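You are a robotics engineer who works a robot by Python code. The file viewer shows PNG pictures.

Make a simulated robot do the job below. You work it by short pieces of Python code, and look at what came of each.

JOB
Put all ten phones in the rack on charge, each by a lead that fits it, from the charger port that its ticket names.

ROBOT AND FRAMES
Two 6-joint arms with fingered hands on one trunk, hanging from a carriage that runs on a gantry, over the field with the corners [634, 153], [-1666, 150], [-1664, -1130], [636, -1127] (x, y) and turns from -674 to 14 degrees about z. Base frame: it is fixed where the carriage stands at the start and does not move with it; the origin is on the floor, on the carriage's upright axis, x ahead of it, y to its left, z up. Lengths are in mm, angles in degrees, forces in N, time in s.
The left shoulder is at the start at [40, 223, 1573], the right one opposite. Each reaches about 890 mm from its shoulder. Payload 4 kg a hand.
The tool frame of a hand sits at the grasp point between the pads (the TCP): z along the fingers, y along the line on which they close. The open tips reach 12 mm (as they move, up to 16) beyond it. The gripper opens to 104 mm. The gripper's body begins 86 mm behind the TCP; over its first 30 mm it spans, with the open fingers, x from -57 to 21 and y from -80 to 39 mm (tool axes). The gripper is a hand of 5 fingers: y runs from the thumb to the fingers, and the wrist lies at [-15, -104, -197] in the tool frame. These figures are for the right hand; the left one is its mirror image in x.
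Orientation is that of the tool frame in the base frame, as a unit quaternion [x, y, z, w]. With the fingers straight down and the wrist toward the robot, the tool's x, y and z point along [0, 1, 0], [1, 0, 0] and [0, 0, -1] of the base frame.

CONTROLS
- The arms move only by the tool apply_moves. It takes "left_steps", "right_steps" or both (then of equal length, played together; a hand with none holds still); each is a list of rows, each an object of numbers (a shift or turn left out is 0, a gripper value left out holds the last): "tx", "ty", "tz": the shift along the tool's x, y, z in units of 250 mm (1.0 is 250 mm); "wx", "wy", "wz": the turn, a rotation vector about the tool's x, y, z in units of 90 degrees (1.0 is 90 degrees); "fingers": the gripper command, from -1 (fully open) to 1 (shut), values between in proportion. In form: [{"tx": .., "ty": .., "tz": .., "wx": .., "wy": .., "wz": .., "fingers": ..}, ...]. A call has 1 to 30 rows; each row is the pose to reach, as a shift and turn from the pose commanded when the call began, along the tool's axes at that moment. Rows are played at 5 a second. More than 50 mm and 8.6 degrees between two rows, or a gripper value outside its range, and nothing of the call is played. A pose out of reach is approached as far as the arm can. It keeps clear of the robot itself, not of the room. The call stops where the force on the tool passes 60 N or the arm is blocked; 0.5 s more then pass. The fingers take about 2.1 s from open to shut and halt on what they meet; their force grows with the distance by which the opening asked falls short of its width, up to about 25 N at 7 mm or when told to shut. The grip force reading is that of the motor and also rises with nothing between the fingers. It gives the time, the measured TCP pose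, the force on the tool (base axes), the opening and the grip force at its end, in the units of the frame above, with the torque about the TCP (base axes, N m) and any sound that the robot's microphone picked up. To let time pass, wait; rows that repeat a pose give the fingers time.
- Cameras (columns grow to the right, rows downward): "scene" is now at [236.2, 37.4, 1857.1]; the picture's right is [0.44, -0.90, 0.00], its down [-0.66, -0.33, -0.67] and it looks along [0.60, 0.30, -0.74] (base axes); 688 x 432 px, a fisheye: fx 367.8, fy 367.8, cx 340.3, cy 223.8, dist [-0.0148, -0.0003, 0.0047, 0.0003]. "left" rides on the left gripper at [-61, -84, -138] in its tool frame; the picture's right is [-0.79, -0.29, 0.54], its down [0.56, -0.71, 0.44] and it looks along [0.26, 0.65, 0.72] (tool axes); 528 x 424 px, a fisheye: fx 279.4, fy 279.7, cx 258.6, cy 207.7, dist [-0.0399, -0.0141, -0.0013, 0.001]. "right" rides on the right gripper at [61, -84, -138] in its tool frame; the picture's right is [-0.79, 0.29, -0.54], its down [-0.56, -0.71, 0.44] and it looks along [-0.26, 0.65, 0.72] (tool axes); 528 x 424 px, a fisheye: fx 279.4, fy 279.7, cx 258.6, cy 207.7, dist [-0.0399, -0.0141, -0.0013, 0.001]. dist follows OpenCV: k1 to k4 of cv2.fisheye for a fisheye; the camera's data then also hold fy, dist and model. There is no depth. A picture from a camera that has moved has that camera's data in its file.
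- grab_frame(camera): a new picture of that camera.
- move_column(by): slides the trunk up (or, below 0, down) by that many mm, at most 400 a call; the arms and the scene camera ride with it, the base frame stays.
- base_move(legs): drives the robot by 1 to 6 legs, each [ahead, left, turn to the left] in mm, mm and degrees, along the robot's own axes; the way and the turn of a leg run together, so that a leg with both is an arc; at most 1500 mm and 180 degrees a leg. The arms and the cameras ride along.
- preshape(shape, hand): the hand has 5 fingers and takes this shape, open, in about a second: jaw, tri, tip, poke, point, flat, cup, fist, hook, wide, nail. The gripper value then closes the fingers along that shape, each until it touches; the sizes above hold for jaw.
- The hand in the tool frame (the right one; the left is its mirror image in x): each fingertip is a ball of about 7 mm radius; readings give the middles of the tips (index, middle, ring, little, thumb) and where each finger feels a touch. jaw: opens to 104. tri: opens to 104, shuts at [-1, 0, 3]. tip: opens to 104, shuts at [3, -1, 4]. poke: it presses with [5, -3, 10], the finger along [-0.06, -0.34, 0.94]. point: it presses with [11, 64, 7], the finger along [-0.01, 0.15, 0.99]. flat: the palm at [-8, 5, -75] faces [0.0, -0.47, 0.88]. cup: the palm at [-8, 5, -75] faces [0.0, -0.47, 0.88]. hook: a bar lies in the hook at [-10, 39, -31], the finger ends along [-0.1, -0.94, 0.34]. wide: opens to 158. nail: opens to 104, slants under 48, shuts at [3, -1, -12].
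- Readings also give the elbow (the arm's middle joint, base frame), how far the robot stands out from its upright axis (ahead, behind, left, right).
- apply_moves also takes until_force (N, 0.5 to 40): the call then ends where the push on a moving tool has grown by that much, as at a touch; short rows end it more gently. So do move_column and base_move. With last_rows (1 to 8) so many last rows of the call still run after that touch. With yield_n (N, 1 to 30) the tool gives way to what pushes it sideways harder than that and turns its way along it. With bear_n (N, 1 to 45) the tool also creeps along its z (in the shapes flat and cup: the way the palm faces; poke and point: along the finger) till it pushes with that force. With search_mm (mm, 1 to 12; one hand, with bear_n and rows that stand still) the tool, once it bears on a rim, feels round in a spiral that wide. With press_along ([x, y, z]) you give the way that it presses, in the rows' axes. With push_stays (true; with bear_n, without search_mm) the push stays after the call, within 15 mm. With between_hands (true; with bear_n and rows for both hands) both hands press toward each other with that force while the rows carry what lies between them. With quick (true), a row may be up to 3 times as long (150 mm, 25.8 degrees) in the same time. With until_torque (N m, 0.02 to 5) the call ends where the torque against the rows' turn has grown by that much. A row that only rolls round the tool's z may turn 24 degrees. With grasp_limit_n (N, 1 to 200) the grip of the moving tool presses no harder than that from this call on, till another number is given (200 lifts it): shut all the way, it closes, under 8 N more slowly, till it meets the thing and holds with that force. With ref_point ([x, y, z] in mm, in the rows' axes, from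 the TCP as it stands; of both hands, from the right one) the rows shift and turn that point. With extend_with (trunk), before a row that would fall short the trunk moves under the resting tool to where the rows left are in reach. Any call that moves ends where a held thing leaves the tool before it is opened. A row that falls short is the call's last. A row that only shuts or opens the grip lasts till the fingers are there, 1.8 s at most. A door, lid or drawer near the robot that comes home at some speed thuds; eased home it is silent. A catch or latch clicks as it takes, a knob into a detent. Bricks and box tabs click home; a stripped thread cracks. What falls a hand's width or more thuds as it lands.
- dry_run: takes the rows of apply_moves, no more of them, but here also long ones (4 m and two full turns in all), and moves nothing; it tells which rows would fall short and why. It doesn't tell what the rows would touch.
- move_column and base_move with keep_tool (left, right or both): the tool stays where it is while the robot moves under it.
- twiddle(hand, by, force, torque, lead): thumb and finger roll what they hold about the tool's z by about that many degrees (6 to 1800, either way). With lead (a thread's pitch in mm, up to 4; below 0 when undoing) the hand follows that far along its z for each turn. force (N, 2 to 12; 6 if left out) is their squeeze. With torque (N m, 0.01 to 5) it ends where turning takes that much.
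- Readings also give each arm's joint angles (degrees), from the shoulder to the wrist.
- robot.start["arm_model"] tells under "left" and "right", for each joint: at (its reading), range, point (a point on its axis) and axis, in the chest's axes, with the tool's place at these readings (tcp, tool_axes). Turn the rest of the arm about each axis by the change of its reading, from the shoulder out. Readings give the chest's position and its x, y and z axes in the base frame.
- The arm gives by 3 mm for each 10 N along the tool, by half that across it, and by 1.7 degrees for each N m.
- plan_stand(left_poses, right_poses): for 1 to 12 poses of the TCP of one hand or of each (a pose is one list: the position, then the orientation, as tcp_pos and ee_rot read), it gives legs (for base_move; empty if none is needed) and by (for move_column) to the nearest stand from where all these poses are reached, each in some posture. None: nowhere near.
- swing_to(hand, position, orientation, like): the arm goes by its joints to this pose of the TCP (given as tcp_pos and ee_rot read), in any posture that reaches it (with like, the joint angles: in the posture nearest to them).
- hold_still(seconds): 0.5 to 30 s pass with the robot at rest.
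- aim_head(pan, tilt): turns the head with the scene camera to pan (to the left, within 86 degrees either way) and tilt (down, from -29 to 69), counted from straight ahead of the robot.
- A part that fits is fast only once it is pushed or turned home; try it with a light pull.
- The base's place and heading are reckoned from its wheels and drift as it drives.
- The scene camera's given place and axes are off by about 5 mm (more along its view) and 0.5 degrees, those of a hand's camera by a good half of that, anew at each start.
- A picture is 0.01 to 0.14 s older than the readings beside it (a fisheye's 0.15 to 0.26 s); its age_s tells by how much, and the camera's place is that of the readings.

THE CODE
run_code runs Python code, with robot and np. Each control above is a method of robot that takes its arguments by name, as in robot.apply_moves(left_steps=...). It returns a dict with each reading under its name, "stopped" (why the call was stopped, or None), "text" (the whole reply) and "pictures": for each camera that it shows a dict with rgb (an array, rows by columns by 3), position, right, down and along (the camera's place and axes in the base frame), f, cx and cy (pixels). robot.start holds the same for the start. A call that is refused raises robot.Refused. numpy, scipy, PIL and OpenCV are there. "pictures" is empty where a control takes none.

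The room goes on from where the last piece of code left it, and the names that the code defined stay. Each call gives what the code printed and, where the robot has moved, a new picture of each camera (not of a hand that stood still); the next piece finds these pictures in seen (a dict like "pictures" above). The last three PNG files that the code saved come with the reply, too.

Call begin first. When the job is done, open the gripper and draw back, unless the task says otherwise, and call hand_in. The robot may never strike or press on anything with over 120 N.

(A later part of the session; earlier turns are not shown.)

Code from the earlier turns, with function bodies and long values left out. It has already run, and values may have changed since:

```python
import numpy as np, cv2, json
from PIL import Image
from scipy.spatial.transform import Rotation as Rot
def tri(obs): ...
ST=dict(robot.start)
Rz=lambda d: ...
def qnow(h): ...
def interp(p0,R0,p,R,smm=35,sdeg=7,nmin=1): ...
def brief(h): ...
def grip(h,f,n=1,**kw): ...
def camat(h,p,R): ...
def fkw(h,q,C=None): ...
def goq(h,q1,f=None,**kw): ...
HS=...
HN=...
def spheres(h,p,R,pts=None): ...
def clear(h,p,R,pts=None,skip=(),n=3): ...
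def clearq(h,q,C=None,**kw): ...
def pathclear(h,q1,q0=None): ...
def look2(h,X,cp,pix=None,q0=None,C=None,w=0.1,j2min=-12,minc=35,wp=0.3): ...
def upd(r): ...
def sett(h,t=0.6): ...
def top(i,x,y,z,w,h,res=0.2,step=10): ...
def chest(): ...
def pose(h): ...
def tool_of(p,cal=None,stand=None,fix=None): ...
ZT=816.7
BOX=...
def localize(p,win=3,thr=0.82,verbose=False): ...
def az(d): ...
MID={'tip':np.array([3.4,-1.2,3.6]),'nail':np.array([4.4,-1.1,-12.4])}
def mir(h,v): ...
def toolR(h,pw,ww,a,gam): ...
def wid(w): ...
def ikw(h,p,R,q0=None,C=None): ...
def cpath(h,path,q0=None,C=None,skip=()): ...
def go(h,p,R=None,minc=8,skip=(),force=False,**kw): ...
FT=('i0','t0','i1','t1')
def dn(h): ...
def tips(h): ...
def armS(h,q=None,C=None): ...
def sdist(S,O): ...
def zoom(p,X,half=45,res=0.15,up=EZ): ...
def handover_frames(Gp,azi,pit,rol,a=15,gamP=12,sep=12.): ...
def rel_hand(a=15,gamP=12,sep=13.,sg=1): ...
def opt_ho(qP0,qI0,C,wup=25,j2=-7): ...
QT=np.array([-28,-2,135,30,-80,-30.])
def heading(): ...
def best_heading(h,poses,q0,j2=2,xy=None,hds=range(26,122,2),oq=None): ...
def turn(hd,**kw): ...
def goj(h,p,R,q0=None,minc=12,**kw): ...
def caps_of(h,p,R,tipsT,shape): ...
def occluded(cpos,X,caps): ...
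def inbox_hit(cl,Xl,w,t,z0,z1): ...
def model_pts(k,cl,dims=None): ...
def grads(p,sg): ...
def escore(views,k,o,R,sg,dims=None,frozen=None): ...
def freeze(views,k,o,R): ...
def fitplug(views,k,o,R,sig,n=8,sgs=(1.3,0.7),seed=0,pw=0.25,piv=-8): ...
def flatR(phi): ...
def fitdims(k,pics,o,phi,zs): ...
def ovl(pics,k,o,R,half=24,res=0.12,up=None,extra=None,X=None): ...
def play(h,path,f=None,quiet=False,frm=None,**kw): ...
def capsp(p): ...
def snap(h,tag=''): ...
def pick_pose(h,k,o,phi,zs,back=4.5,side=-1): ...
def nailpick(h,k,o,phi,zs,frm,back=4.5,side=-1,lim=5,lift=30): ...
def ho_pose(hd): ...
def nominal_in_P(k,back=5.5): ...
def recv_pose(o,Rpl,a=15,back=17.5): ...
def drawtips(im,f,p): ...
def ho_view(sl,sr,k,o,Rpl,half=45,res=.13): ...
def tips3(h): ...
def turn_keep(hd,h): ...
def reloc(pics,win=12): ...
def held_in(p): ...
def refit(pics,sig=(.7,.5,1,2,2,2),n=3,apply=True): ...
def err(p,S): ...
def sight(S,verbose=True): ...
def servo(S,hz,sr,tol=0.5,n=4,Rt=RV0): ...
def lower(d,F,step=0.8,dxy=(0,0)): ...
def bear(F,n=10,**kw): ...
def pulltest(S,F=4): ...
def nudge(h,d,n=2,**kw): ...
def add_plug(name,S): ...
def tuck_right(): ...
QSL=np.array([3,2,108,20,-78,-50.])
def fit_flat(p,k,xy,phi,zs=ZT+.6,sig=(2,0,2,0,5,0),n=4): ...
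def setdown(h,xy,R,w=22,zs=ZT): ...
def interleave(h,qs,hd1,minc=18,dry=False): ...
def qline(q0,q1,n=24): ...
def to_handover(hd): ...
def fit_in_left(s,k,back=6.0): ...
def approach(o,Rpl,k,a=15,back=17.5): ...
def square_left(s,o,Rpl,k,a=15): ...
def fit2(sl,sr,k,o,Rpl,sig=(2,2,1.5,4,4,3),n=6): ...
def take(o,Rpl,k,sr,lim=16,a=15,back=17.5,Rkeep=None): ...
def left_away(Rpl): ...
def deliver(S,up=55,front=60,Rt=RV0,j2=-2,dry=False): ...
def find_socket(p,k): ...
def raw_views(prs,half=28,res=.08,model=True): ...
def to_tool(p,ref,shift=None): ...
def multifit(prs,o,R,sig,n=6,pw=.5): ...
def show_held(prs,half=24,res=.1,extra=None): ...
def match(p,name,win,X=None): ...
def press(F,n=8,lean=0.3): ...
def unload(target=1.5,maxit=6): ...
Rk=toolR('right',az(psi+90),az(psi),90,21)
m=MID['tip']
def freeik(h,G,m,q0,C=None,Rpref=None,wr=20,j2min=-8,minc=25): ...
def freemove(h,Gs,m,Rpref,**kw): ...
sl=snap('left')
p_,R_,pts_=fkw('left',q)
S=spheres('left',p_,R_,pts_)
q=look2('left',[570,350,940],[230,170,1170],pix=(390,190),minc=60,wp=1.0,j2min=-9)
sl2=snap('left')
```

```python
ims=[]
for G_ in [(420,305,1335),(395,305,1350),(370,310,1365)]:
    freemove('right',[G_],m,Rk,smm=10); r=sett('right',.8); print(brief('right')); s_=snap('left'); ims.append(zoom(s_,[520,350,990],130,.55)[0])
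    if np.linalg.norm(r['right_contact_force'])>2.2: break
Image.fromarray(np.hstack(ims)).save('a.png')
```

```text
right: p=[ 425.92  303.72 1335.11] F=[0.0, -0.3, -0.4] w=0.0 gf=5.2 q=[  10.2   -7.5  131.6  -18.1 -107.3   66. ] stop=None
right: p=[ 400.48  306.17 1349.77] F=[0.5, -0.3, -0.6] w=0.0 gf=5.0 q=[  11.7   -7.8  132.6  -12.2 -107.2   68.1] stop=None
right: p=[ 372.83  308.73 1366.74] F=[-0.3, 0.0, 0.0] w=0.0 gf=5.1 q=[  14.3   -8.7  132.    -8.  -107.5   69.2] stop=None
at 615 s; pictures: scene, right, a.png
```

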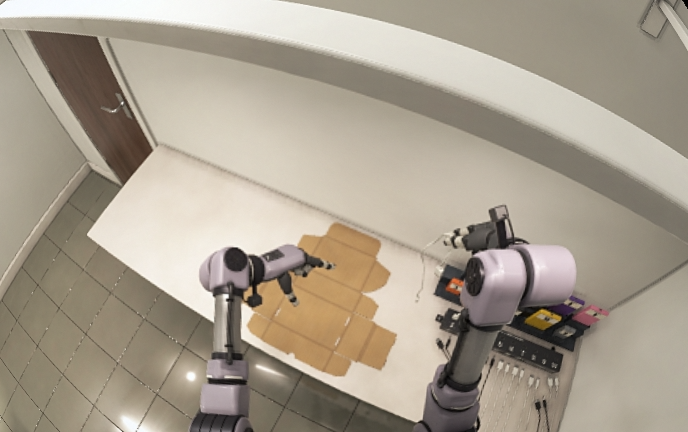

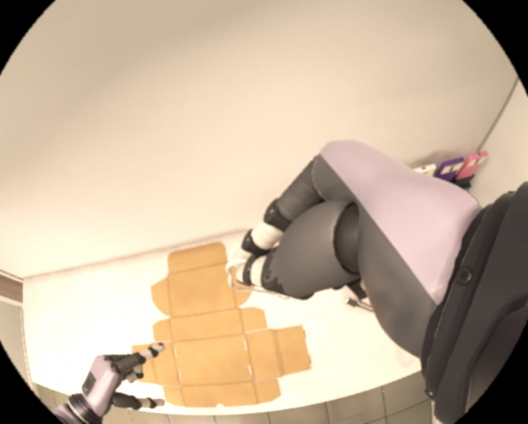

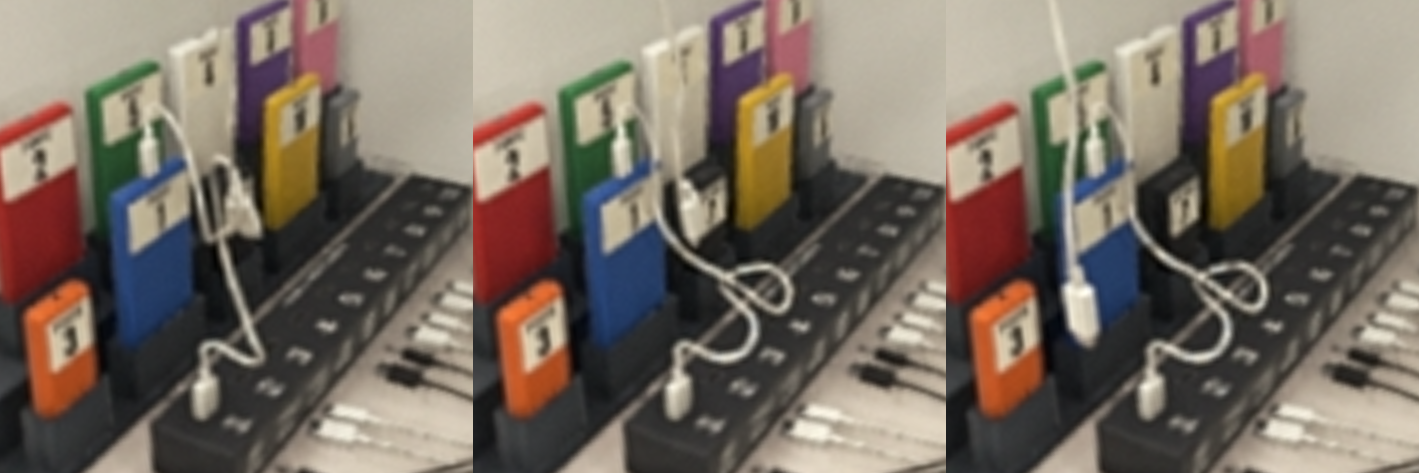

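```python
freemove('right',[(400,335,1366)],m,Rk,smm=10); sett('right',2.0); sl=snap('left'); sc=snap('scene'); X=np.array([395,330,1100.])
zl=zoom(sl,X,220,.6); zs=zoom(sc,X,220,.6); print(brief('right'))
Image.fromarray(np.hstack([zl[0],zs[0]])).save('a.png')
```

```text
right: p=[ 404.94  334.64 1365.8 ] F=[-0.2, -0.1, 0.3] w=0.0 gf=5.3 q=[  17.    -7.5  128.   -18.4 -107.6   66.5] stop=None
at 620 s; pictures: scene, right, a.png
```

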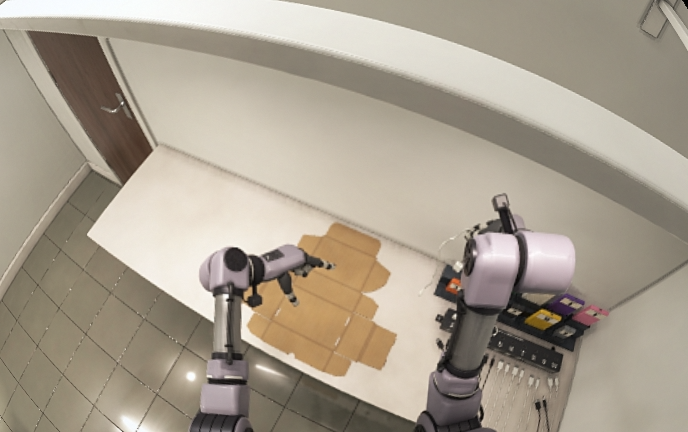

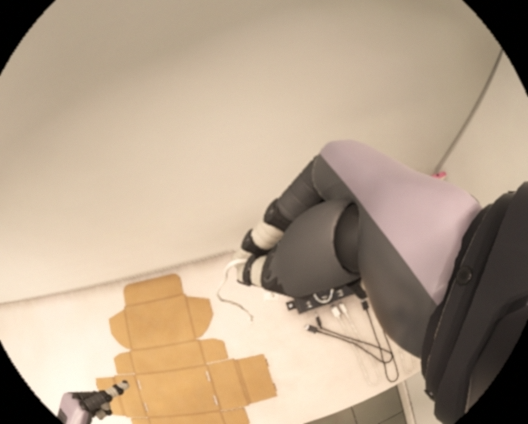

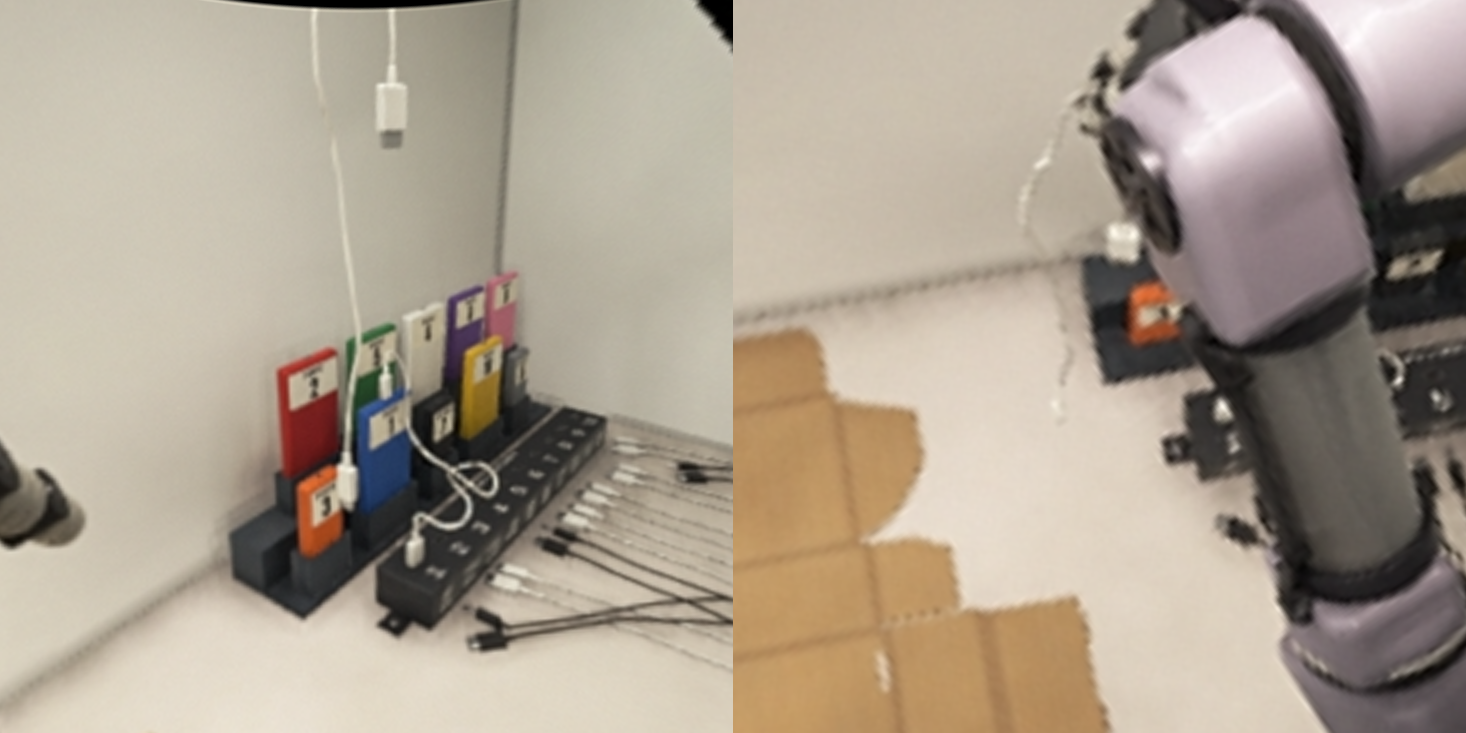

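```python
Ct,e=tri([zl[2](349,512),zs[2](1060-733,420)]); At,e2=tri([zl[2](391,147),zs[2](1124-733,262)]); p,R=pose('right'); G=p+R@m; print(G,Ct,e,At,e2)
goq('left',QSL)
dz=Ct[2]-ZT-6; upd(robot.move_column(by=-float(dz))); sett('right',.8); print(brief('right'),chest()[0])
sc=snap('scene'); s=snap('right'); Image.fromarray(np.hstack([zoom(sc,[400,330,850],120,.4)[0],zoom(s,[400,330,850],120,.4)[0]])).save('a.png')
```

```text
[ 400.11  336.   1364.93] [ 372.41  331.96 1010.41] [array([-3. , -1.5]), array([0.1, 2. ])] [ 409.74  327.48 1225.41] [array([-2. , -0.7]), array([0.2, 1.3])]
right: p=[ 405.54  334.16 1179.2 ] F=[-1.6, -0.6, -0.1] w=0.0 gf=5.2 q=[  16.9   -7.5  128.   -18.4 -107.5   66.5] stop=None [ 430.94 -222.43 1439.3 ]
at 628 s; pictures: scene, right, left, a.png
```

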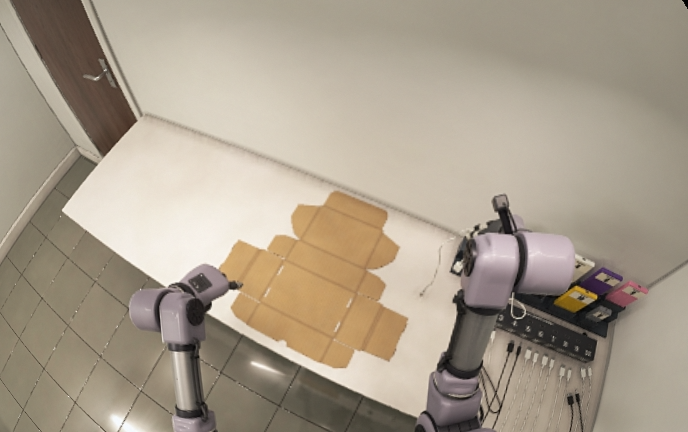

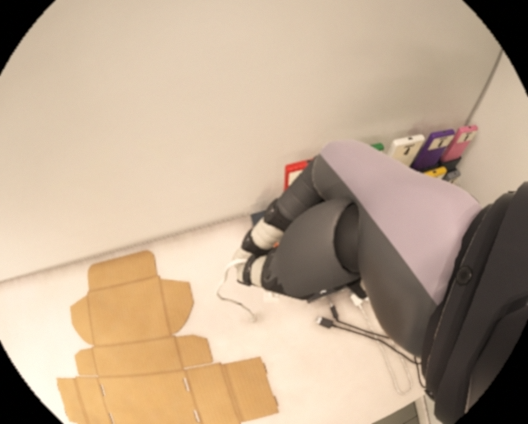

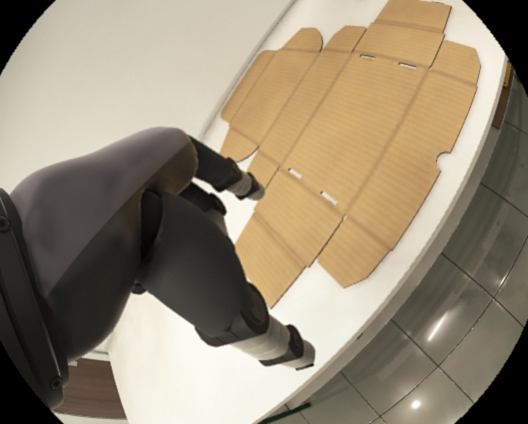

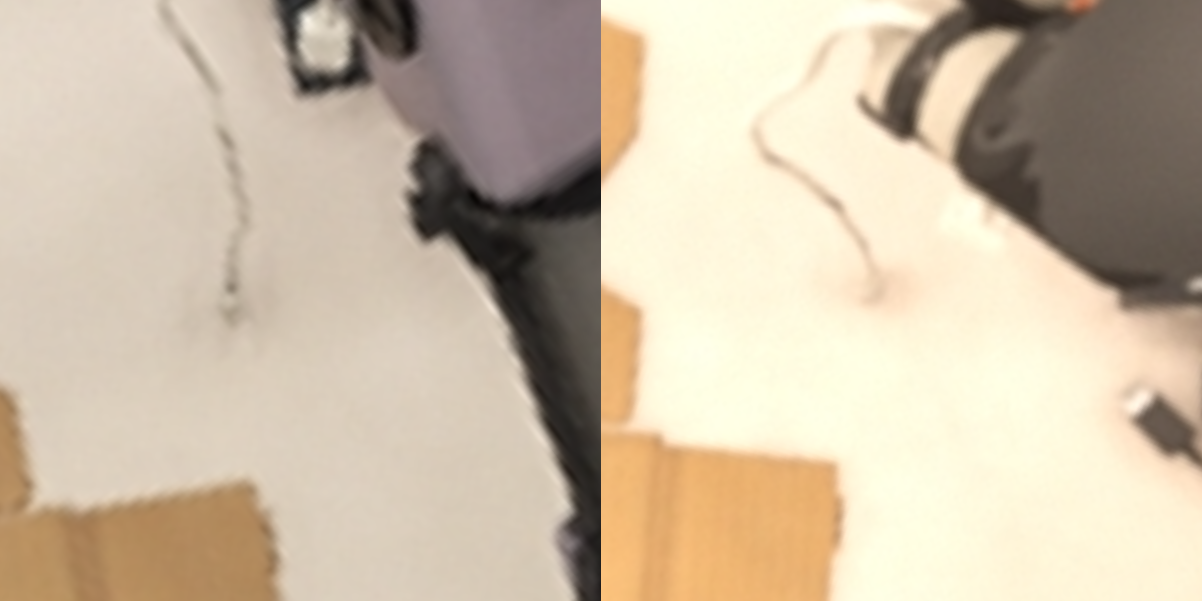

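```python
def freepath(h,Gs,m,Rpref,wr=20,smm=20,emax=8,dry=False):
    q=qnow(h); path=[]; p0,R0=pose(h)
    for G_ in Gs:
        q,p,R,e=freeik(h,np.array(G_,float),m,q,None,Rpref,wr=wr)
        if dry: print(G_,np.round(q),round(e,1),R[:,2].round(2),clearq(h,q,n=1))
        elif e>emax: raise Exception(f'freepath {G_} {e} {q}')
        path+=interp(p0,R0,p,R,smm,5); p0,R0=p,R
    if not dry: return play(h,path)
Gs=[(410,330,1165),(418,295,1145),(428,245,1100),(440,200,1040),(455,205,985),(462,215,958),(467,185,925),(472,145,880),(476,112,838)]
freepath('right',Gs,m,Rk,dry=True)
```

```text
(410, 330, 1165) [  15.   -8.  128.  -21. -107.   65.] 0.2 [-0.53  0.11 -0.84] [(173, 'back', 'i2')]
(418, 295, 1145) [   8.   -8.  134.  -16. -107.   67.] 0.2 [-0.57  0.06 -0.82] [(206, 'back', 'i2')]
(428, 245, 1100) [  -0.   -8.  136.  -11. -107.   57.] 1.0 [-0.51 -0.11 -0.85] [(208, 'C1', 'i2')]
(440, 200, 1040) [  -9.   -8.  134.   -8. -107.   73.] 0.2 [-0.57 -0.18 -0.8 ] [(197, 'A1', 'i2')]
(455, 205, 985) [  -7.   -8.  123.  -14. -107.   77.] 0.1 [-0.47 -0.22 -0.86] [(153, 'table', 'i0')]
(462, 215, 958) [  -4.   -8.  114.  -19. -107.   80.] 0.1 [-0.38 -0.24 -0.89] [(127, 'table', 'i0')]
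(467, 185, 925) [  -7.   -8.  112.  -16. -106.   82.] 0.1 [-0.38 -0.31 -0.87] [(93, 'table', 'i0')]
(472, 145, 880) [ -13.   -8.  109.  -12. -100.   84.] 0.1 [-0.42 -0.36 -0.83] [(47, 'table', 'i0')]
(476, 112, 838) [-18.  -8. 106.  -9. -92.  85.] 0.1 [-0.46 -0.38 -0.8 ] [(4, 'table', 'i0')]
at 628 s; pictures: none, as the robot has not moved
```

```python
freepath('right',Gs[:7],m,Rk,smm=12); sett('right',.6); s=snap('right'); sc=snap('scene'); print(brief('right'))
Image.fromarray(np.hstack([np.array(top(sc,430,240,ZT,260,280,.45,20)),np.array(top(s,430,240,ZT,260,280,.45,20))])).save('a.png')
```

```text
right: p=[471.36 184.08 927.69] F=[-0.4, -0.1, -1.0] w=0.0 gf=4.9 q=[  -7.4   -7.9  111.9  -16.  -106.2   82. ] stop=None
at 638 s; pictures: scene, right, a.png
```

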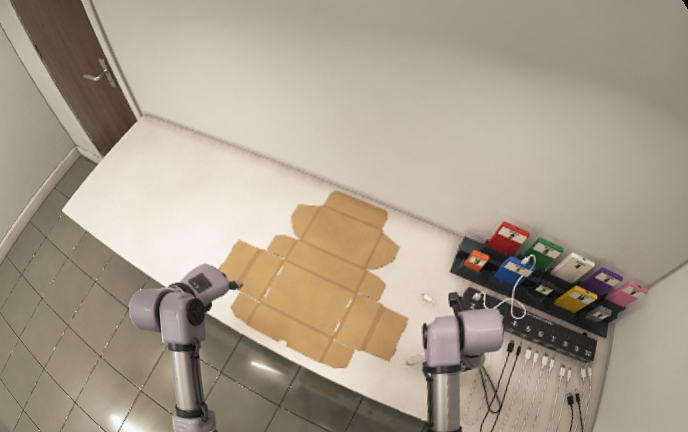

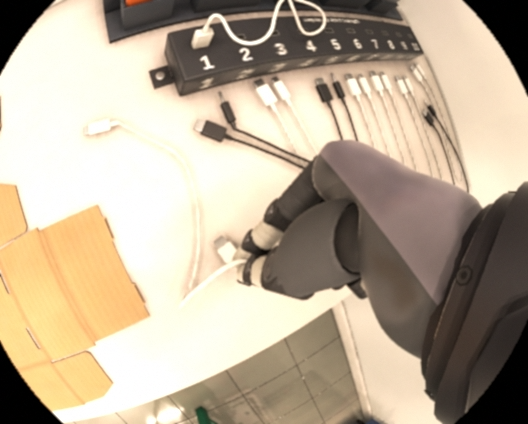

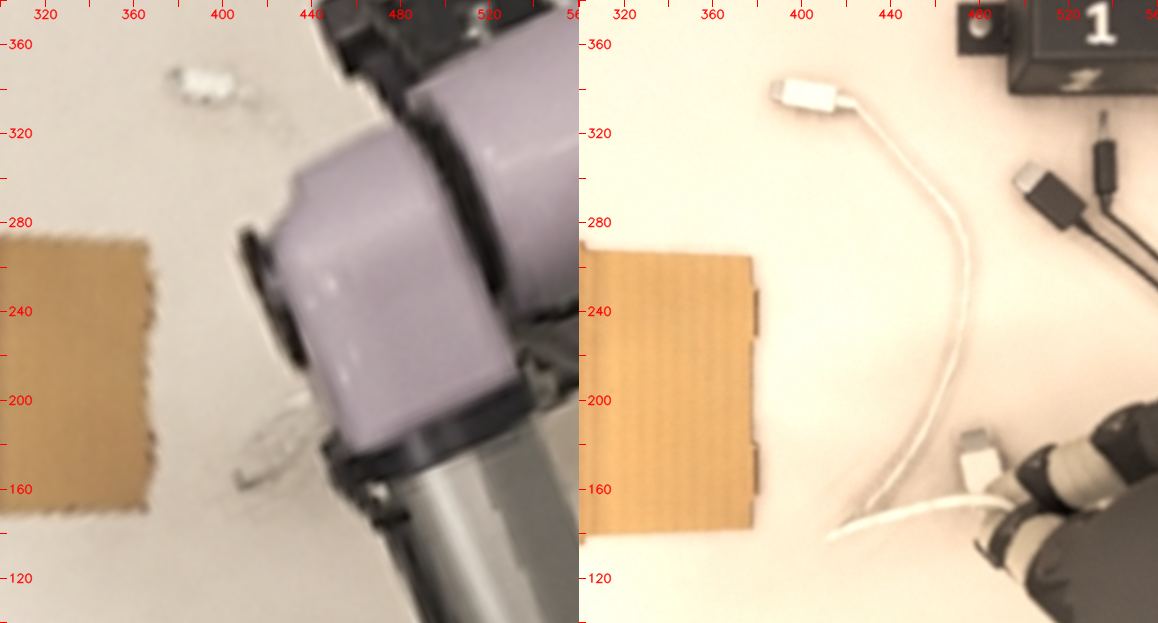

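```python
freepath('right',[(470,140,885),(470,100,845)],m,Rk,smm=12); grip('right',wid(25),2)
freepath('right',[(475,110,880),(500,160,960)],m,Rk); sett('right',.6); s=snap('right'); print(brief('right'))
Image.fromarray(np.array(top(s,470,210,ZT,300,340,.35,20))).save('a.png')
```

```text
right: p=[501.79 158.05 961.38] F=[-0.3, 0.0, -0.8] w=25.8 gf=0.0 q=[ -15.    -8.1  124.7  -17.7 -106.7   80. ] stop=None
at 647 s; pictures: scene, right, a.png
```

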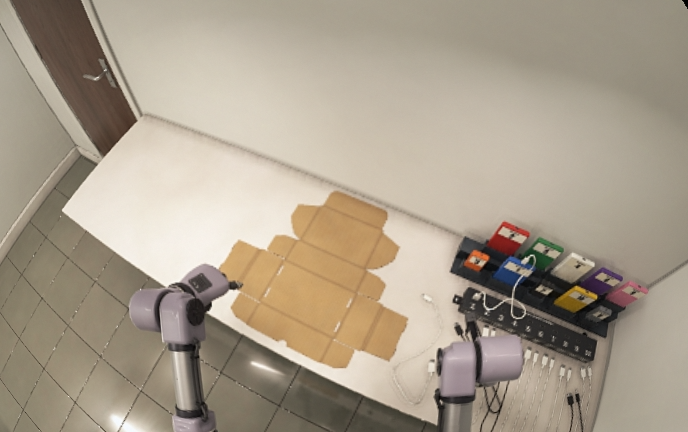

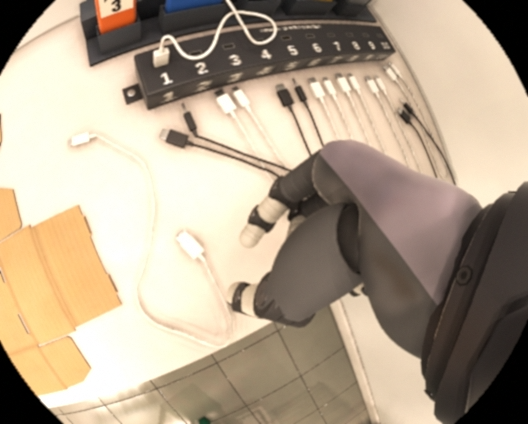

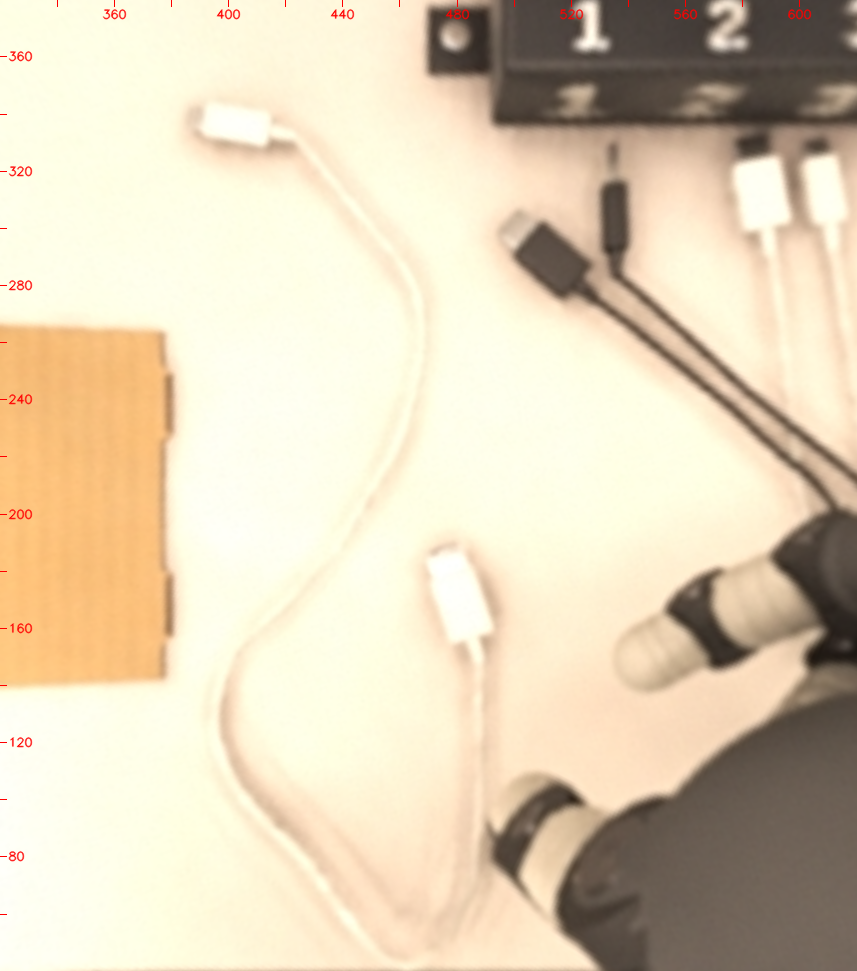

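```python
def tuck():
    if np.abs(qnow('right')-QT).max()<4: return
    pc=pathclear('right',QT)
    if pc[0]<25: raise Exception(f'tuck {pc}')
    goq('right',QT)
WO={'A':27,'C':20,'B':18}
def hover_left(k,xy,phi,back=4.5,hds=range(26,122,2),ahead=22,up=38):
    o=np.r_[np.array(xy,float)+az(phi)[:2]*11.25,0.]; Pp,Rp=pick_pose('left',k,o,phi,ZT,back); Ph=Pp+az(phi)*ahead+[0,0,up]; bb=None
    for q6 in(-50,40):
        b=best_heading('left',[(Pp,Rp),(Ph,Rp)],[10,0,80,0,-60,q6],j2=0,oq=QT,hds=hds)
        if b and (bb is None or b[0]<bb[0]): bb=b
    print(' heading',bb,clear('left',Pp,Rp,skip=FT),clear('left',Ph,Rp))
    if ST['left_shape']!='nail': upd(robot.preshape(shape='nail',hand='left'))
    grip('left',wid(WO[k]),2,grasp_limit_n=5)
    C=(chest()[0],Rz(bb[1])); qh,e=ikw('left',Ph+[0,0,60],Rp,bb[2],C)
    interleave('left',qline(qnow('left'),qh),bb[1],minc=25)
    go('left',Ph,Rp,minc=5); sett('left',.5); s=snap('left'); reloc([s]); return s
def look_flat(s,k,xy,phi,**kw):
    o,ph,R2=fit_flat(s,k,xy,phi,**kw)
    Image.fromarray(np.hstack([ovl([s],k,o,R2,30,.1),np.array(top(s,xy[0],xy[1],ZT+5,90,90,.15,10))[:600,:600]])).save('a.png'); return o,ph,R2
freepath('right',[(580,170,1020)],m,Rk); upd(robot.move_column(by=float(1383-chest()[0][2]))); tuck(); print(chest()[0],brief('right'))
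s=hover_left('A',(513,288.5),137); o,ph,R2=look_flat(s,'A',(513,288.5),137)
```

```text
[ 431.24 -221.13 1382.3 ] right: p=[425.7   97.64 906.9 ] F=[-0.7, 0.0, 0.1] w=25.8 gf=0.1 q=[-27.6  -2.3 134.4  29.3 -79.5 -30.4] stop=None
 heading (np.float64(6.503972640489969), 48, array([ -9.,   5., 104.,  -4., -59.,  14.])) [(-2, 'chg', 'i2'), (18, 'table', 'm'), (26, 'A1', 'mk')] [(0, 'chg', 'i1'), (14, 'A1', 'i2'), (20, 'table', 'i0')]
 plan [[92, 203, 910], [59, 162, 903], [359, 308, 903], [320, 303, 909], [489, 311, 909]] (41, 'A1', 'i1') 345
drive None [ 431.14 -221.13 1382.3 ] 102.5
drive None [ 431.14 -221.13 1382.3 ] 65.7
drive None [ 431.14 -221.03 1382.3 ] 47.6
Traceback (most recent call last):
  File "code132", line 22, in <module>
    s=hover_left('A',(513,288.5),137); o,ph,R2=look_flat(s,'A',(513,288.5),137)
  File "code132", line 17, in hover_left
    go('left',Ph,Rp,minc=5); sett('left',.5); s=snap('left'); reloc([s]); return s
    ~~^^^^^^^^^^^^^^^^^^^^^
  File "code33", line 24, in go
    if not force and (ck['E']>2 or ck['j2']<-12.5 or ck['cl'][0]<minc): raise Exception(f'go refused {ck}')
                                                                        ^^^^^^^^^^^^^^^^^^^^^^^^^^^^^^^^^^^
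Exception: go refused {'E': np.float64(0.0), 'j2': 5, 'mg': 28, 'cl': (0, 'chg', 'i1'), 'q': array([ -9.,   5., 104.,  -4., -59.,  15.])}
at 674 s; pictures: scene, right, left
```

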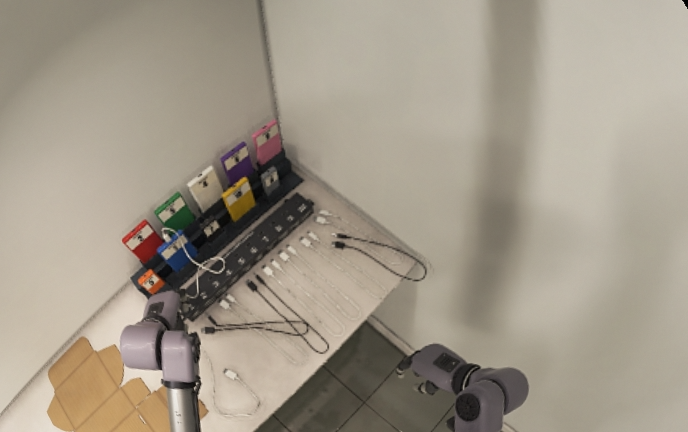

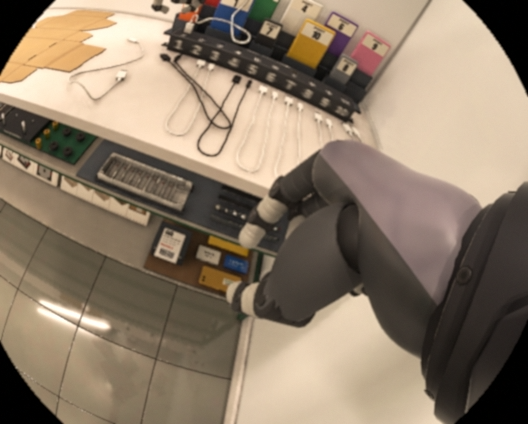

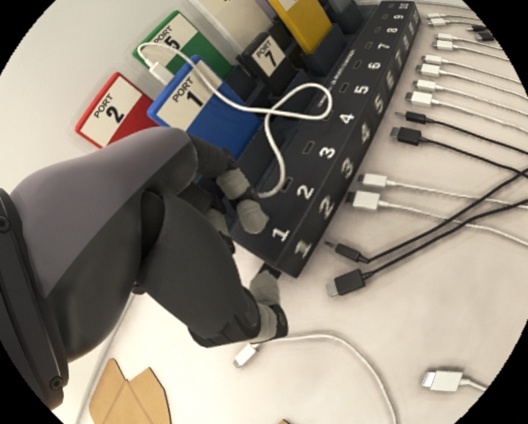

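```python
Pp,Rp=pick_pose('left','A',np.r_[np.array([513,288.5])+az(137)[:2]*11.25,0],137,ZT,16); print(clear('left',Pp,Rp,skip=FT))
go('left',Pp+az(137)*18+[0,0,62],Rp,minc=5); sett('left',.5); s=snap('left'); reloc([s]); o,ph,R2=look_flat(s,'A',(513,288.5),137)
print(HS[:8], tips('left'))
```

```text
[(0, 'chg', 'l'), (18, 'table', 'm'), (33, 'A1', 'mk')]
stand [ 2.3  -1.89 -0.01] n [11] rms 0.46
 flat A [503.29 295.16 821.2 ] 139.7 [1.23 0.41 2.71] [83.2 83.1 83.  81.2]
Traceback (most recent call last):
  File "code133", line 2, in <module>
    go('left',Pp+az(137)*18+[0,0,62],Rp,minc=5); sett('left',.5); s=snap('left'); reloc([s]); o,ph,R2=look_flat(s,'A',(513,288.5),137)
                                                                                                      ~~~~~~~~~^^^^^^^^^^^^^^^^^^^^^^^
  File "code132", line 20, in look_flat
    Image.fromarray(np.hstack([ovl([s],k,o,R2,30,.1),np.array(top(s,xy[0],xy[1],ZT+5,90,90,.15,10))[:600,:600]])).save('a.png'); return o,ph,R2
                    ~~~~~~~~~^^^^^^^^^^^^^^^^^^^^^^^^^^^^^^^^^^^^^^^^^^^^^^^^^^^^^^^^^^^^^^^^^^^^^^^^^^^^^^^^^^^
ValueError: all the input array dimensions except for the concatenation axis must match exactly, but along dimension 0, the array at index 0 has size 601 and the array at index 1 has size 600
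at 675 s; pictures: scene, left
```

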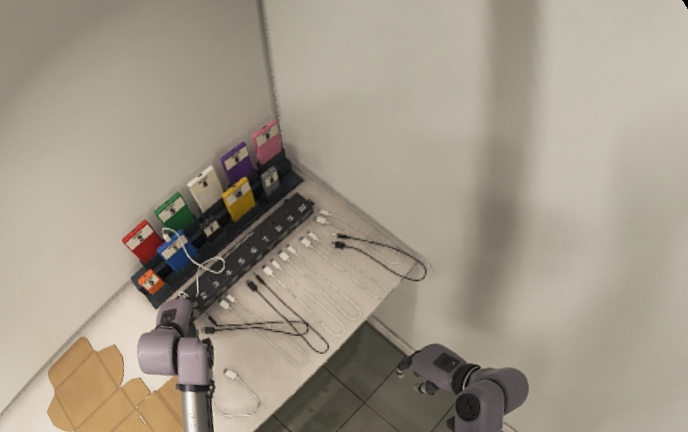

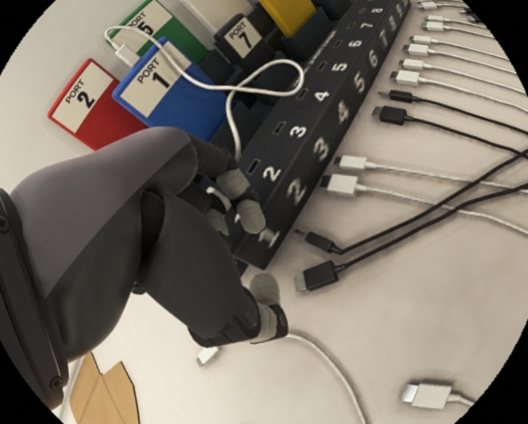

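```python
def hcat(ims):
    ims=[np.array(i) for i in ims]; H=max(i.shape[0] for i in ims); return np.hstack([np.pad(i,((0,H-i.shape[0]),(0,0),(0,0))) for i in ims])
def show(ims,name='a.png'): Image.fromarray(hcat(ims)).save(name)
def look_flat(s,k,xy,phi,**kw):
    o,ph,R2=fit_flat(s,k,xy,phi,**kw); show([ovl([s],k,o,R2,30,.1),top(s,xy[0],xy[1],ZT+5,90,90,.15,10)]); return o,ph,R2
o,ph,R2=look_flat(s,'A',(513,288.5),137)
print([(n,HS[i].tolist()) for i,n in enumerate(HN[:len(HS)])]); print(ST['left_fingertips'])
def boxd(S,b):
    lo,hi=BOX[b]; return np.linalg.norm(np.maximum(0,np.maximum(np.array(lo)-S[:,:3],S[:,:3]-np.array(hi))),axis=1)-S[:,3]
for phh,bk in[(140,4.5),(140,16),(130,16),(150,16)]:
    Pp,Rp=pick_pose('left','A',o,phh,ZT,bk); S=spheres('left',Pp,Rp); d=boxd(S,'chg'); print(phh,bk,[(HN[i],int(d[i]),np.round(S[i,:3]).tolist()) for i in np.argsort(d)[:4]])
    print('   tips',np.round(Pp+np.array(ST['left_fingertips'])@Rp.T).tolist())
```

```text
flat A [503.29 295.16 821.2 ] 139.7 [1.23 0.41 2.71] [83.2 83.1 83.  81.2]
[('i0', [7.0, 12.0, 4.0, 8.0]), ('i1', [10.0, 28.0, -18.0, 10.0]), ('i2', [10.0, 42.0, -45.0, 11.0]), ('i3', [10.0, 28.0, -85.0, 15.0]), ('t0', [0.0, -14.0, 3.0, 8.0]), ('t1', [0.0, -32.0, -18.0, 10.0]), ('t2', [3.0, -50.0, -48.0, 13.0]), ('t3', [5.0, -48.0, -85.0, 20.0]), ('m', [-10.0, 22.0, -35.0, 11.0]), ('r', [-27.0, 18.0, -40.0, 11.0]), ('l', [-48.0, 14.0, -46.0, 13.0]), ('mt', [-10.0, -3.0, -46.0, 8.0]), ('lt', [-42.0, -10.0, -62.0, 8.0]), ('lk', [-45.0, 15.0, -88.0, 18.0]), ('mk', [-18.0, 22.0, -88.0, 18.0]), ('palm', [-15.0, -15.0, -108.0, 40.0]), ('palm2', [-15.0, -50.0, -138.0, 42.0]), ('wrist', [-15.0, -104.0, -197.0, 70.0]), ('cam', [61.0, -84.0, -138.0, 22.0])]
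[[-8.0, 19.2, -12.0], [9.7, -4.1, -48.6], [25.9, -6.5, -55.3], [42.1, -10.1, -62.1], [0.1, -23.0, -12.8]]
140 4.5 [('i2', -2, [532.0, 328.0, 856.0]), ('r', 1, [488.0, 324.0, 851.0]), ('m', 5, [505.0, 319.0, 846.0]), ('l', 8, [468.0, 330.0, 857.0])]
   tips [[519.0, 309.0, 823.0], [493.0, 296.0, 860.0], [477.0, 302.0, 867.0], [461.0, 306.0, 873.0], [492.0, 275.0, 824.0]]
140 16 [('l', 4, [476.0, 323.0, 857.0]), ('i2', 4, [541.0, 320.0, 856.0]), ('r', 8, [497.0, 316.0, 851.0]), ('m', 12, [514.0, 312.0, 846.0])]
   tips [[528.0, 301.0, 823.0], [502.0, 289.0, 860.0], [486.0, 294.0, 867.0], [470.0, 299.0, 873.0], [501.0, 268.0, 824.0]]
130 16 [('l', -1, [482.0, 327.0, 857.0]), ('r', 7, [501.0, 317.0, 851.0]), ('i2', 11, [545.0, 313.0, 856.0]), ('m', 15, [516.0, 310.0, 846.0])]
   tips [[529.0, 297.0, 823.0], [501.0, 289.0, 860.0], [486.0, 297.0, 867.0], [471.0, 304.0, 873.0], [497.0, 268.0, 824.0]]
150 16 [('i2', -1, [536.0, 326.0, 856.0]), ('r', 9, [493.0, 315.0, 851.0]), ('l', 11, [472.0, 318.0, 857.0]), ('m', 11, [511.0, 314.0, 846.0])]
   tips [[527.0, 305.0, 823.0], [503.0, 289.0, 860.0], [487.0, 291.0, 867.0], [470.0, 293.0, 873.0], [506.0, 268.0, 824.0]]
at 675 s; pictures: a.png
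```

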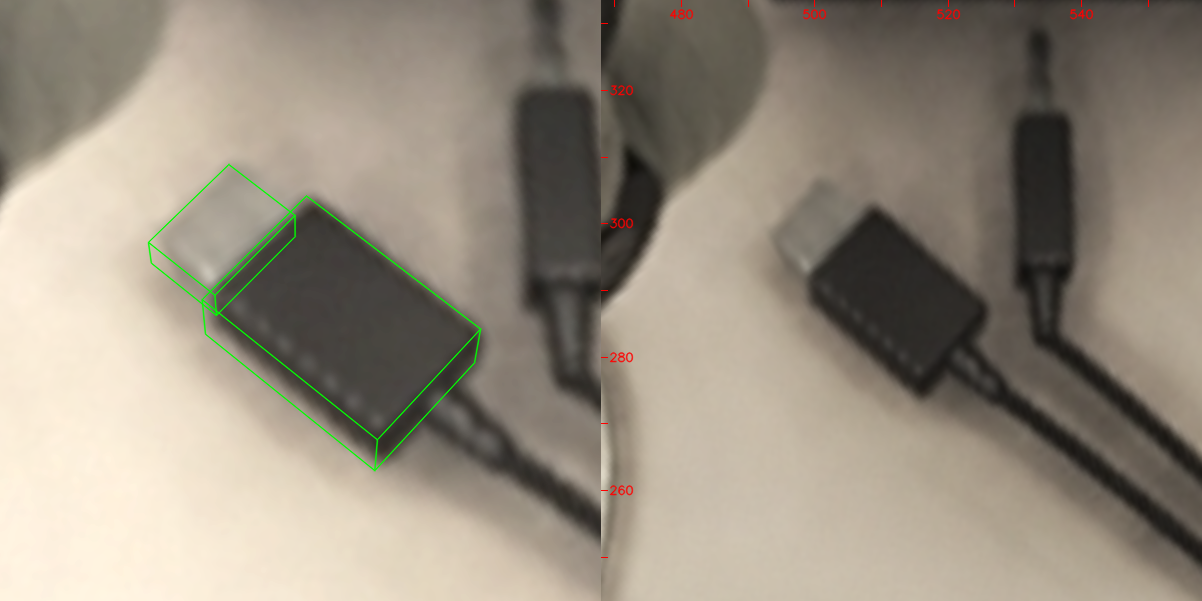

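```python
grip('left',wid(24),2)
Pp,Rp=pick_pose('left','A',o,ph-2,ZT,6); t,R=tool_of(s)
play('left',interp(t,R,Pp+[0,-4,45],Rp,smm=12),frm=(t,R)); play('left',interp(Pp+[0,-4,45],Rp,Pp+[0,0,14],Rp,smm=3),frm=(Pp+[0,-4,45],Rp),until_force=2.5); sett('left',.5); print(brief('left'),ST['left_touch'])
s=snap('left'); localize(s,4); print(tool_of(s)[0]-Pp)
if ST['left_touch'] is None:
    s1,s2,s3=nailpick('left','A',o,ph-2,ZT,tool_of(s),back=6)
    show([zoom(x,o+[0,0,z],45,.2)[0] for x,z in((s1,0),(s2,0),(s3,25))])
```

```text
> ['stopped in row 11 (left hand): the force on the tool changed by as much as was asked; the commanded pose now l']
left: p=[504.96 294.32 829.94] F=[0.7, -0.4, 0.7] w=24.1 gf=0.0 q=[ -8.7   0.7 100.8  -8.2 -55.8  14.5] stop=None [None, None, [32.5, 30.1, -29.0], None, None]
[ 0.67 -0.2  18.22]
at 681 s; pictures: scene, left
```

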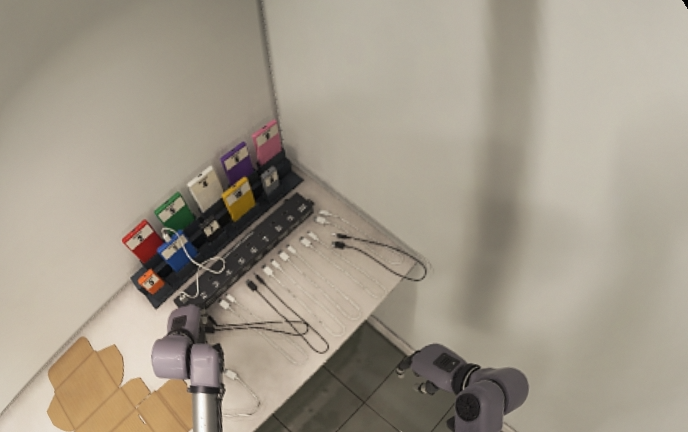

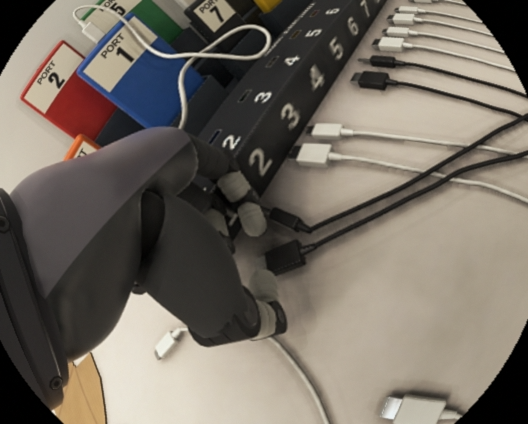

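```python
HS[HN.index('r'),:3]=[-29,25,-37]; HS[HN.index('m'),:3]=[-10,29,-35]; HS[HN.index('l'),:3]=[-50,21,-44]
def tip_pose(h,xy,phi,tilt,gam,hz=8.5):
    s_=-(1 if h=='right' else -1); R=toolR(h,az(phi),az(phi-90*s_),-(90-tilt),gam); return np.r_[xy[:2],ZT+hz]-R@mir(h,MID['tip']),R
def tipdrag(h,xy,phi,xy2,phi2,frm,tilt=25,gam=13,w=22,lift=4,lim=5,via=()):
    P,R=tip_pose(h,xy,phi,tilt,gam); mm=mir(h,MID['tip'])
    play(h,interp(*frm,P+[0,0,18],R,smm=12)+[(P+[0,0,8],R)]*2,frm=frm)
    p,R_=pose(h); play(h,interp(p,R_,p+[0,0,-12],R_,smm=1.5),until_force=1.8,quiet=True); print(' down',pose(h)[0]-P,ST['stopped'] is not None,ST[h+'_touch'])
    r=upd(robot.apply_moves(**{h+'_steps':[dict(fingers=1.0)]*6},grasp_limit_n=lim,bear_n=1.5,press_along=dn(h))); print(' shut',ST[h+'_grip_width'],ST[h+'_grip_force'],tips(h))
    s1=snap(h); p,R_=pose(h); g=p+R_@mm+[0,0,lift+1]; path=[(g-R_@mm,R_)]; _,R2=tip_pose(h,xy2,phi2,tilt,gam); pts=[np.r_[v,g[2]] for v in via]+[np.r_[xy2,g[2]]]; Ra=R_
    for i,g2 in enumerate(pts):
        Rb=R_@Rot.from_rotvec(Rot.from_matrix(R_.T@R2).as_rotvec()*(i+1)/len(pts)).as_matrix()
        path+=[(gg-RR@mm,RR) for gg,RR in interp(g,Ra,g2,Rb,12,5)]; g,Ra=g2,Rb
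    ck=cpath(h,path,skip=FT); print(' drag',ck)
    if ck['E']>2 or ck['j2']<-11.5: raise Exception('drag refused')
    play(h,path+[(g-[0,0,lift-1]-R2@mm,R2)]*2); print(' at',ST[h+'_grip_width'],ST[h+'_contact_force']); grip(h,wid(w),3)
    p,R_=pose(h); play(h,[(p+[0,0,z],R_) for z in(6,16,32,45)]); return s1
p,R=pose('left'); go('left',p+[0,-10,50],R,minc=-5,skip=FT); upd(robot.preshape(shape='tip',hand='left')); grip('left',wid(22),2,grasp_limit_n=5)
xy=(o-az(ph)*9)[:2]; P,R=tip_pose('left',xy,ph,25,13); print(clear('left',P,R,skip=FT),ikw('left',P,R)); P2,R2=tip_pose('left',(520,245),125,25,13); print(ikw('left',P2,R2))
go('left',P+[0,0,45],R); sett('left',.5); s=snap('left'); localize(s,4); print(brief('left'))
```

```text
[(16, 'chg', 'm'), (37, 'table', 't2'), (40, 'A1', 'l')] (array([ -8.53, -11.42,  89.17, -51.94, -48.07,  25.74]), np.float64(0.004841439682730282))
(array([-16.12, -15.58,  96.77, -44.01, -38.36,   6.11]), np.float64(0.0016527604339479033))
Traceback (most recent call last):
  File "code136", line 19, in <module>
    go('left',P+[0,0,45],R); sett('left',.5); s=snap('left'); localize(s,4); print(brief('left'))
    ~~^^^^^^^^^^^^^^^^^^^^^
  File "code33", line 24, in go
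    if not force and (ck['E']>2 or ck['j2']<-12.5 or ck['cl'][0]<minc): raise Exception(f'go refused {ck}')
                                                                        ^^^^^^^^^^^^^^^^^^^^^^^^^^^^^^^^^^^
Exception: go refused {'E': np.float64(0.0), 'j2': -14, 'mg': 9, 'cl': (29, 'chg', 'i0'), 'q': array([ -9., -14.,  98., -49., -54.,  17.])}
at 684 s; pictures: scene, left
```

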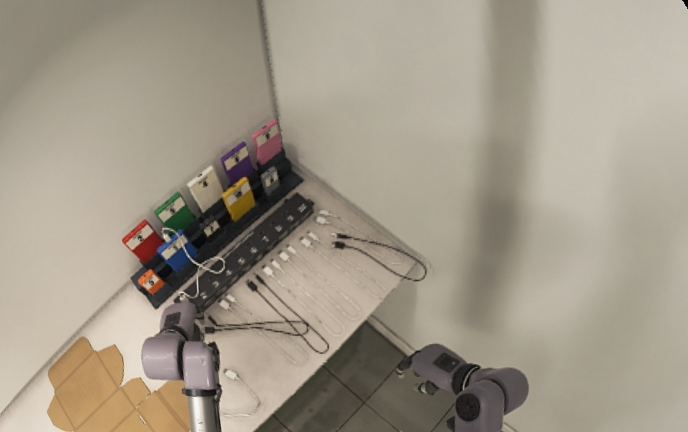

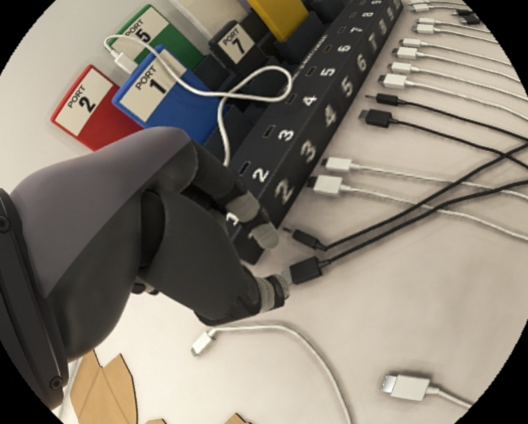

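```python
for tl in(10,15,20):
    P,R=tip_pose('left',xy,ph,tl,13); P2,R2=tip_pose('left',(522,250),128,tl,13)
    print(tl,clear('left',P,R,skip=FT,n=1),best_heading('left',[(P,R),(P2,R2)],[0,0,90,-20,-50,15],j2=0,oq=QT))
tl=15; P,R=tip_pose('left',xy,ph,tl,13); P2,R2=tip_pose('left',(522,250),128,tl,13); b=best_heading('left',[(P,R),(P2,R2)],[0,0,90,-20,-50,15],j2=0,oq=QT)
p,R0=pose('left'); go('left',p+[0,-30,30],R0); turn(max(b[1],38)); go('left',P+[0,0,50],R); sett('left',.5); s=snap('left'); reloc([s]); print(brief('left'))
s1=tipdrag('left',xy,ph,(522,250),128,tool_of(s),tilt=tl); sett('left',.5); s=snap('left'); localize(s,4)
show([zoom(s1,o,45,.2)[0],top(s,530,270,ZT+5,140,140,.25,10)])
```

```text
10 [(7, 'chg', 'r')] (np.float64(6.835021391594717), 38, array([-21.,  -1., 107., -21., -51.,  17.]))
15 [(11, 'chg', 'r')] (np.float64(6.640949117875376), 34, array([-24.,   0., 107., -30., -50.,  25.]))
20 [(13, 'chg', 'm')] (np.float64(7.258437582738902), 32, array([-25.,  -1., 105., -38., -49.,  29.]))
drive None [ 435.1  -221.64 1382.3 ] 46.2
short left 3.1 0.2
stand [ 2.15 -1.11  0.1 ] n [12] rms 0.38
left: p=[510.16 294.02 880.02] F=[-0.1, -0.1, -0.3] w=21.8 gf=0.0 q=[ -8.5  -8.5 104.6 -32.6 -59.8  15.1] stop=None
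 down [-1.15 -0.14  2.84] True [None, None, None, None, [-3.2, -21.8, 12.2]]
 shut 14.7 5.0 ([[-6.9, 13.0, 2.9], [0.7, -12.8, 2.9]], [[-6.3, 7.8, 5.0], [-2.1, -7.9, 5.4]])
 drag {'E': np.float64(0.0), 'j2': -11, 'mg': 12, 'cl': (14, 'chg', 'm'), 'q': array([-15., -11., 103., -28., -48.,   4.])}
 at 14.6 [-0.2, -0.4, 0.0]
Traceback (most recent call last):
  File "code137", line 6, in <module>
    s1=tipdrag('left',xy,ph,(522,250),128,tool_of(s),tilt=tl); sett('left',.5); s=snap('left'); localize(s,4)
  File "code136", line 16, in tipdrag
    p,R_=pose(h); play(h,[(p+[0,0,z],R_) for z in(6,16,32,45)]); return s1
                  ~~~~^^^^^^^^^^^^^^^^^^^^^^^^^^^^^^^^^^^^^^^^^
  File "code58", line 9, in play
    if any('out of reach' in l for l in t): raise Short(str(t))
                                            ^^^^^^^^^^^^^^^^^^^
Short: ["left hand out of reach, approached as far as the arm can: row 2 (row 2: the arm would meet the robot's body; short by 12.0 mm and 0.0 degrees)"]
at 698 s; pictures: scene, right, left
```

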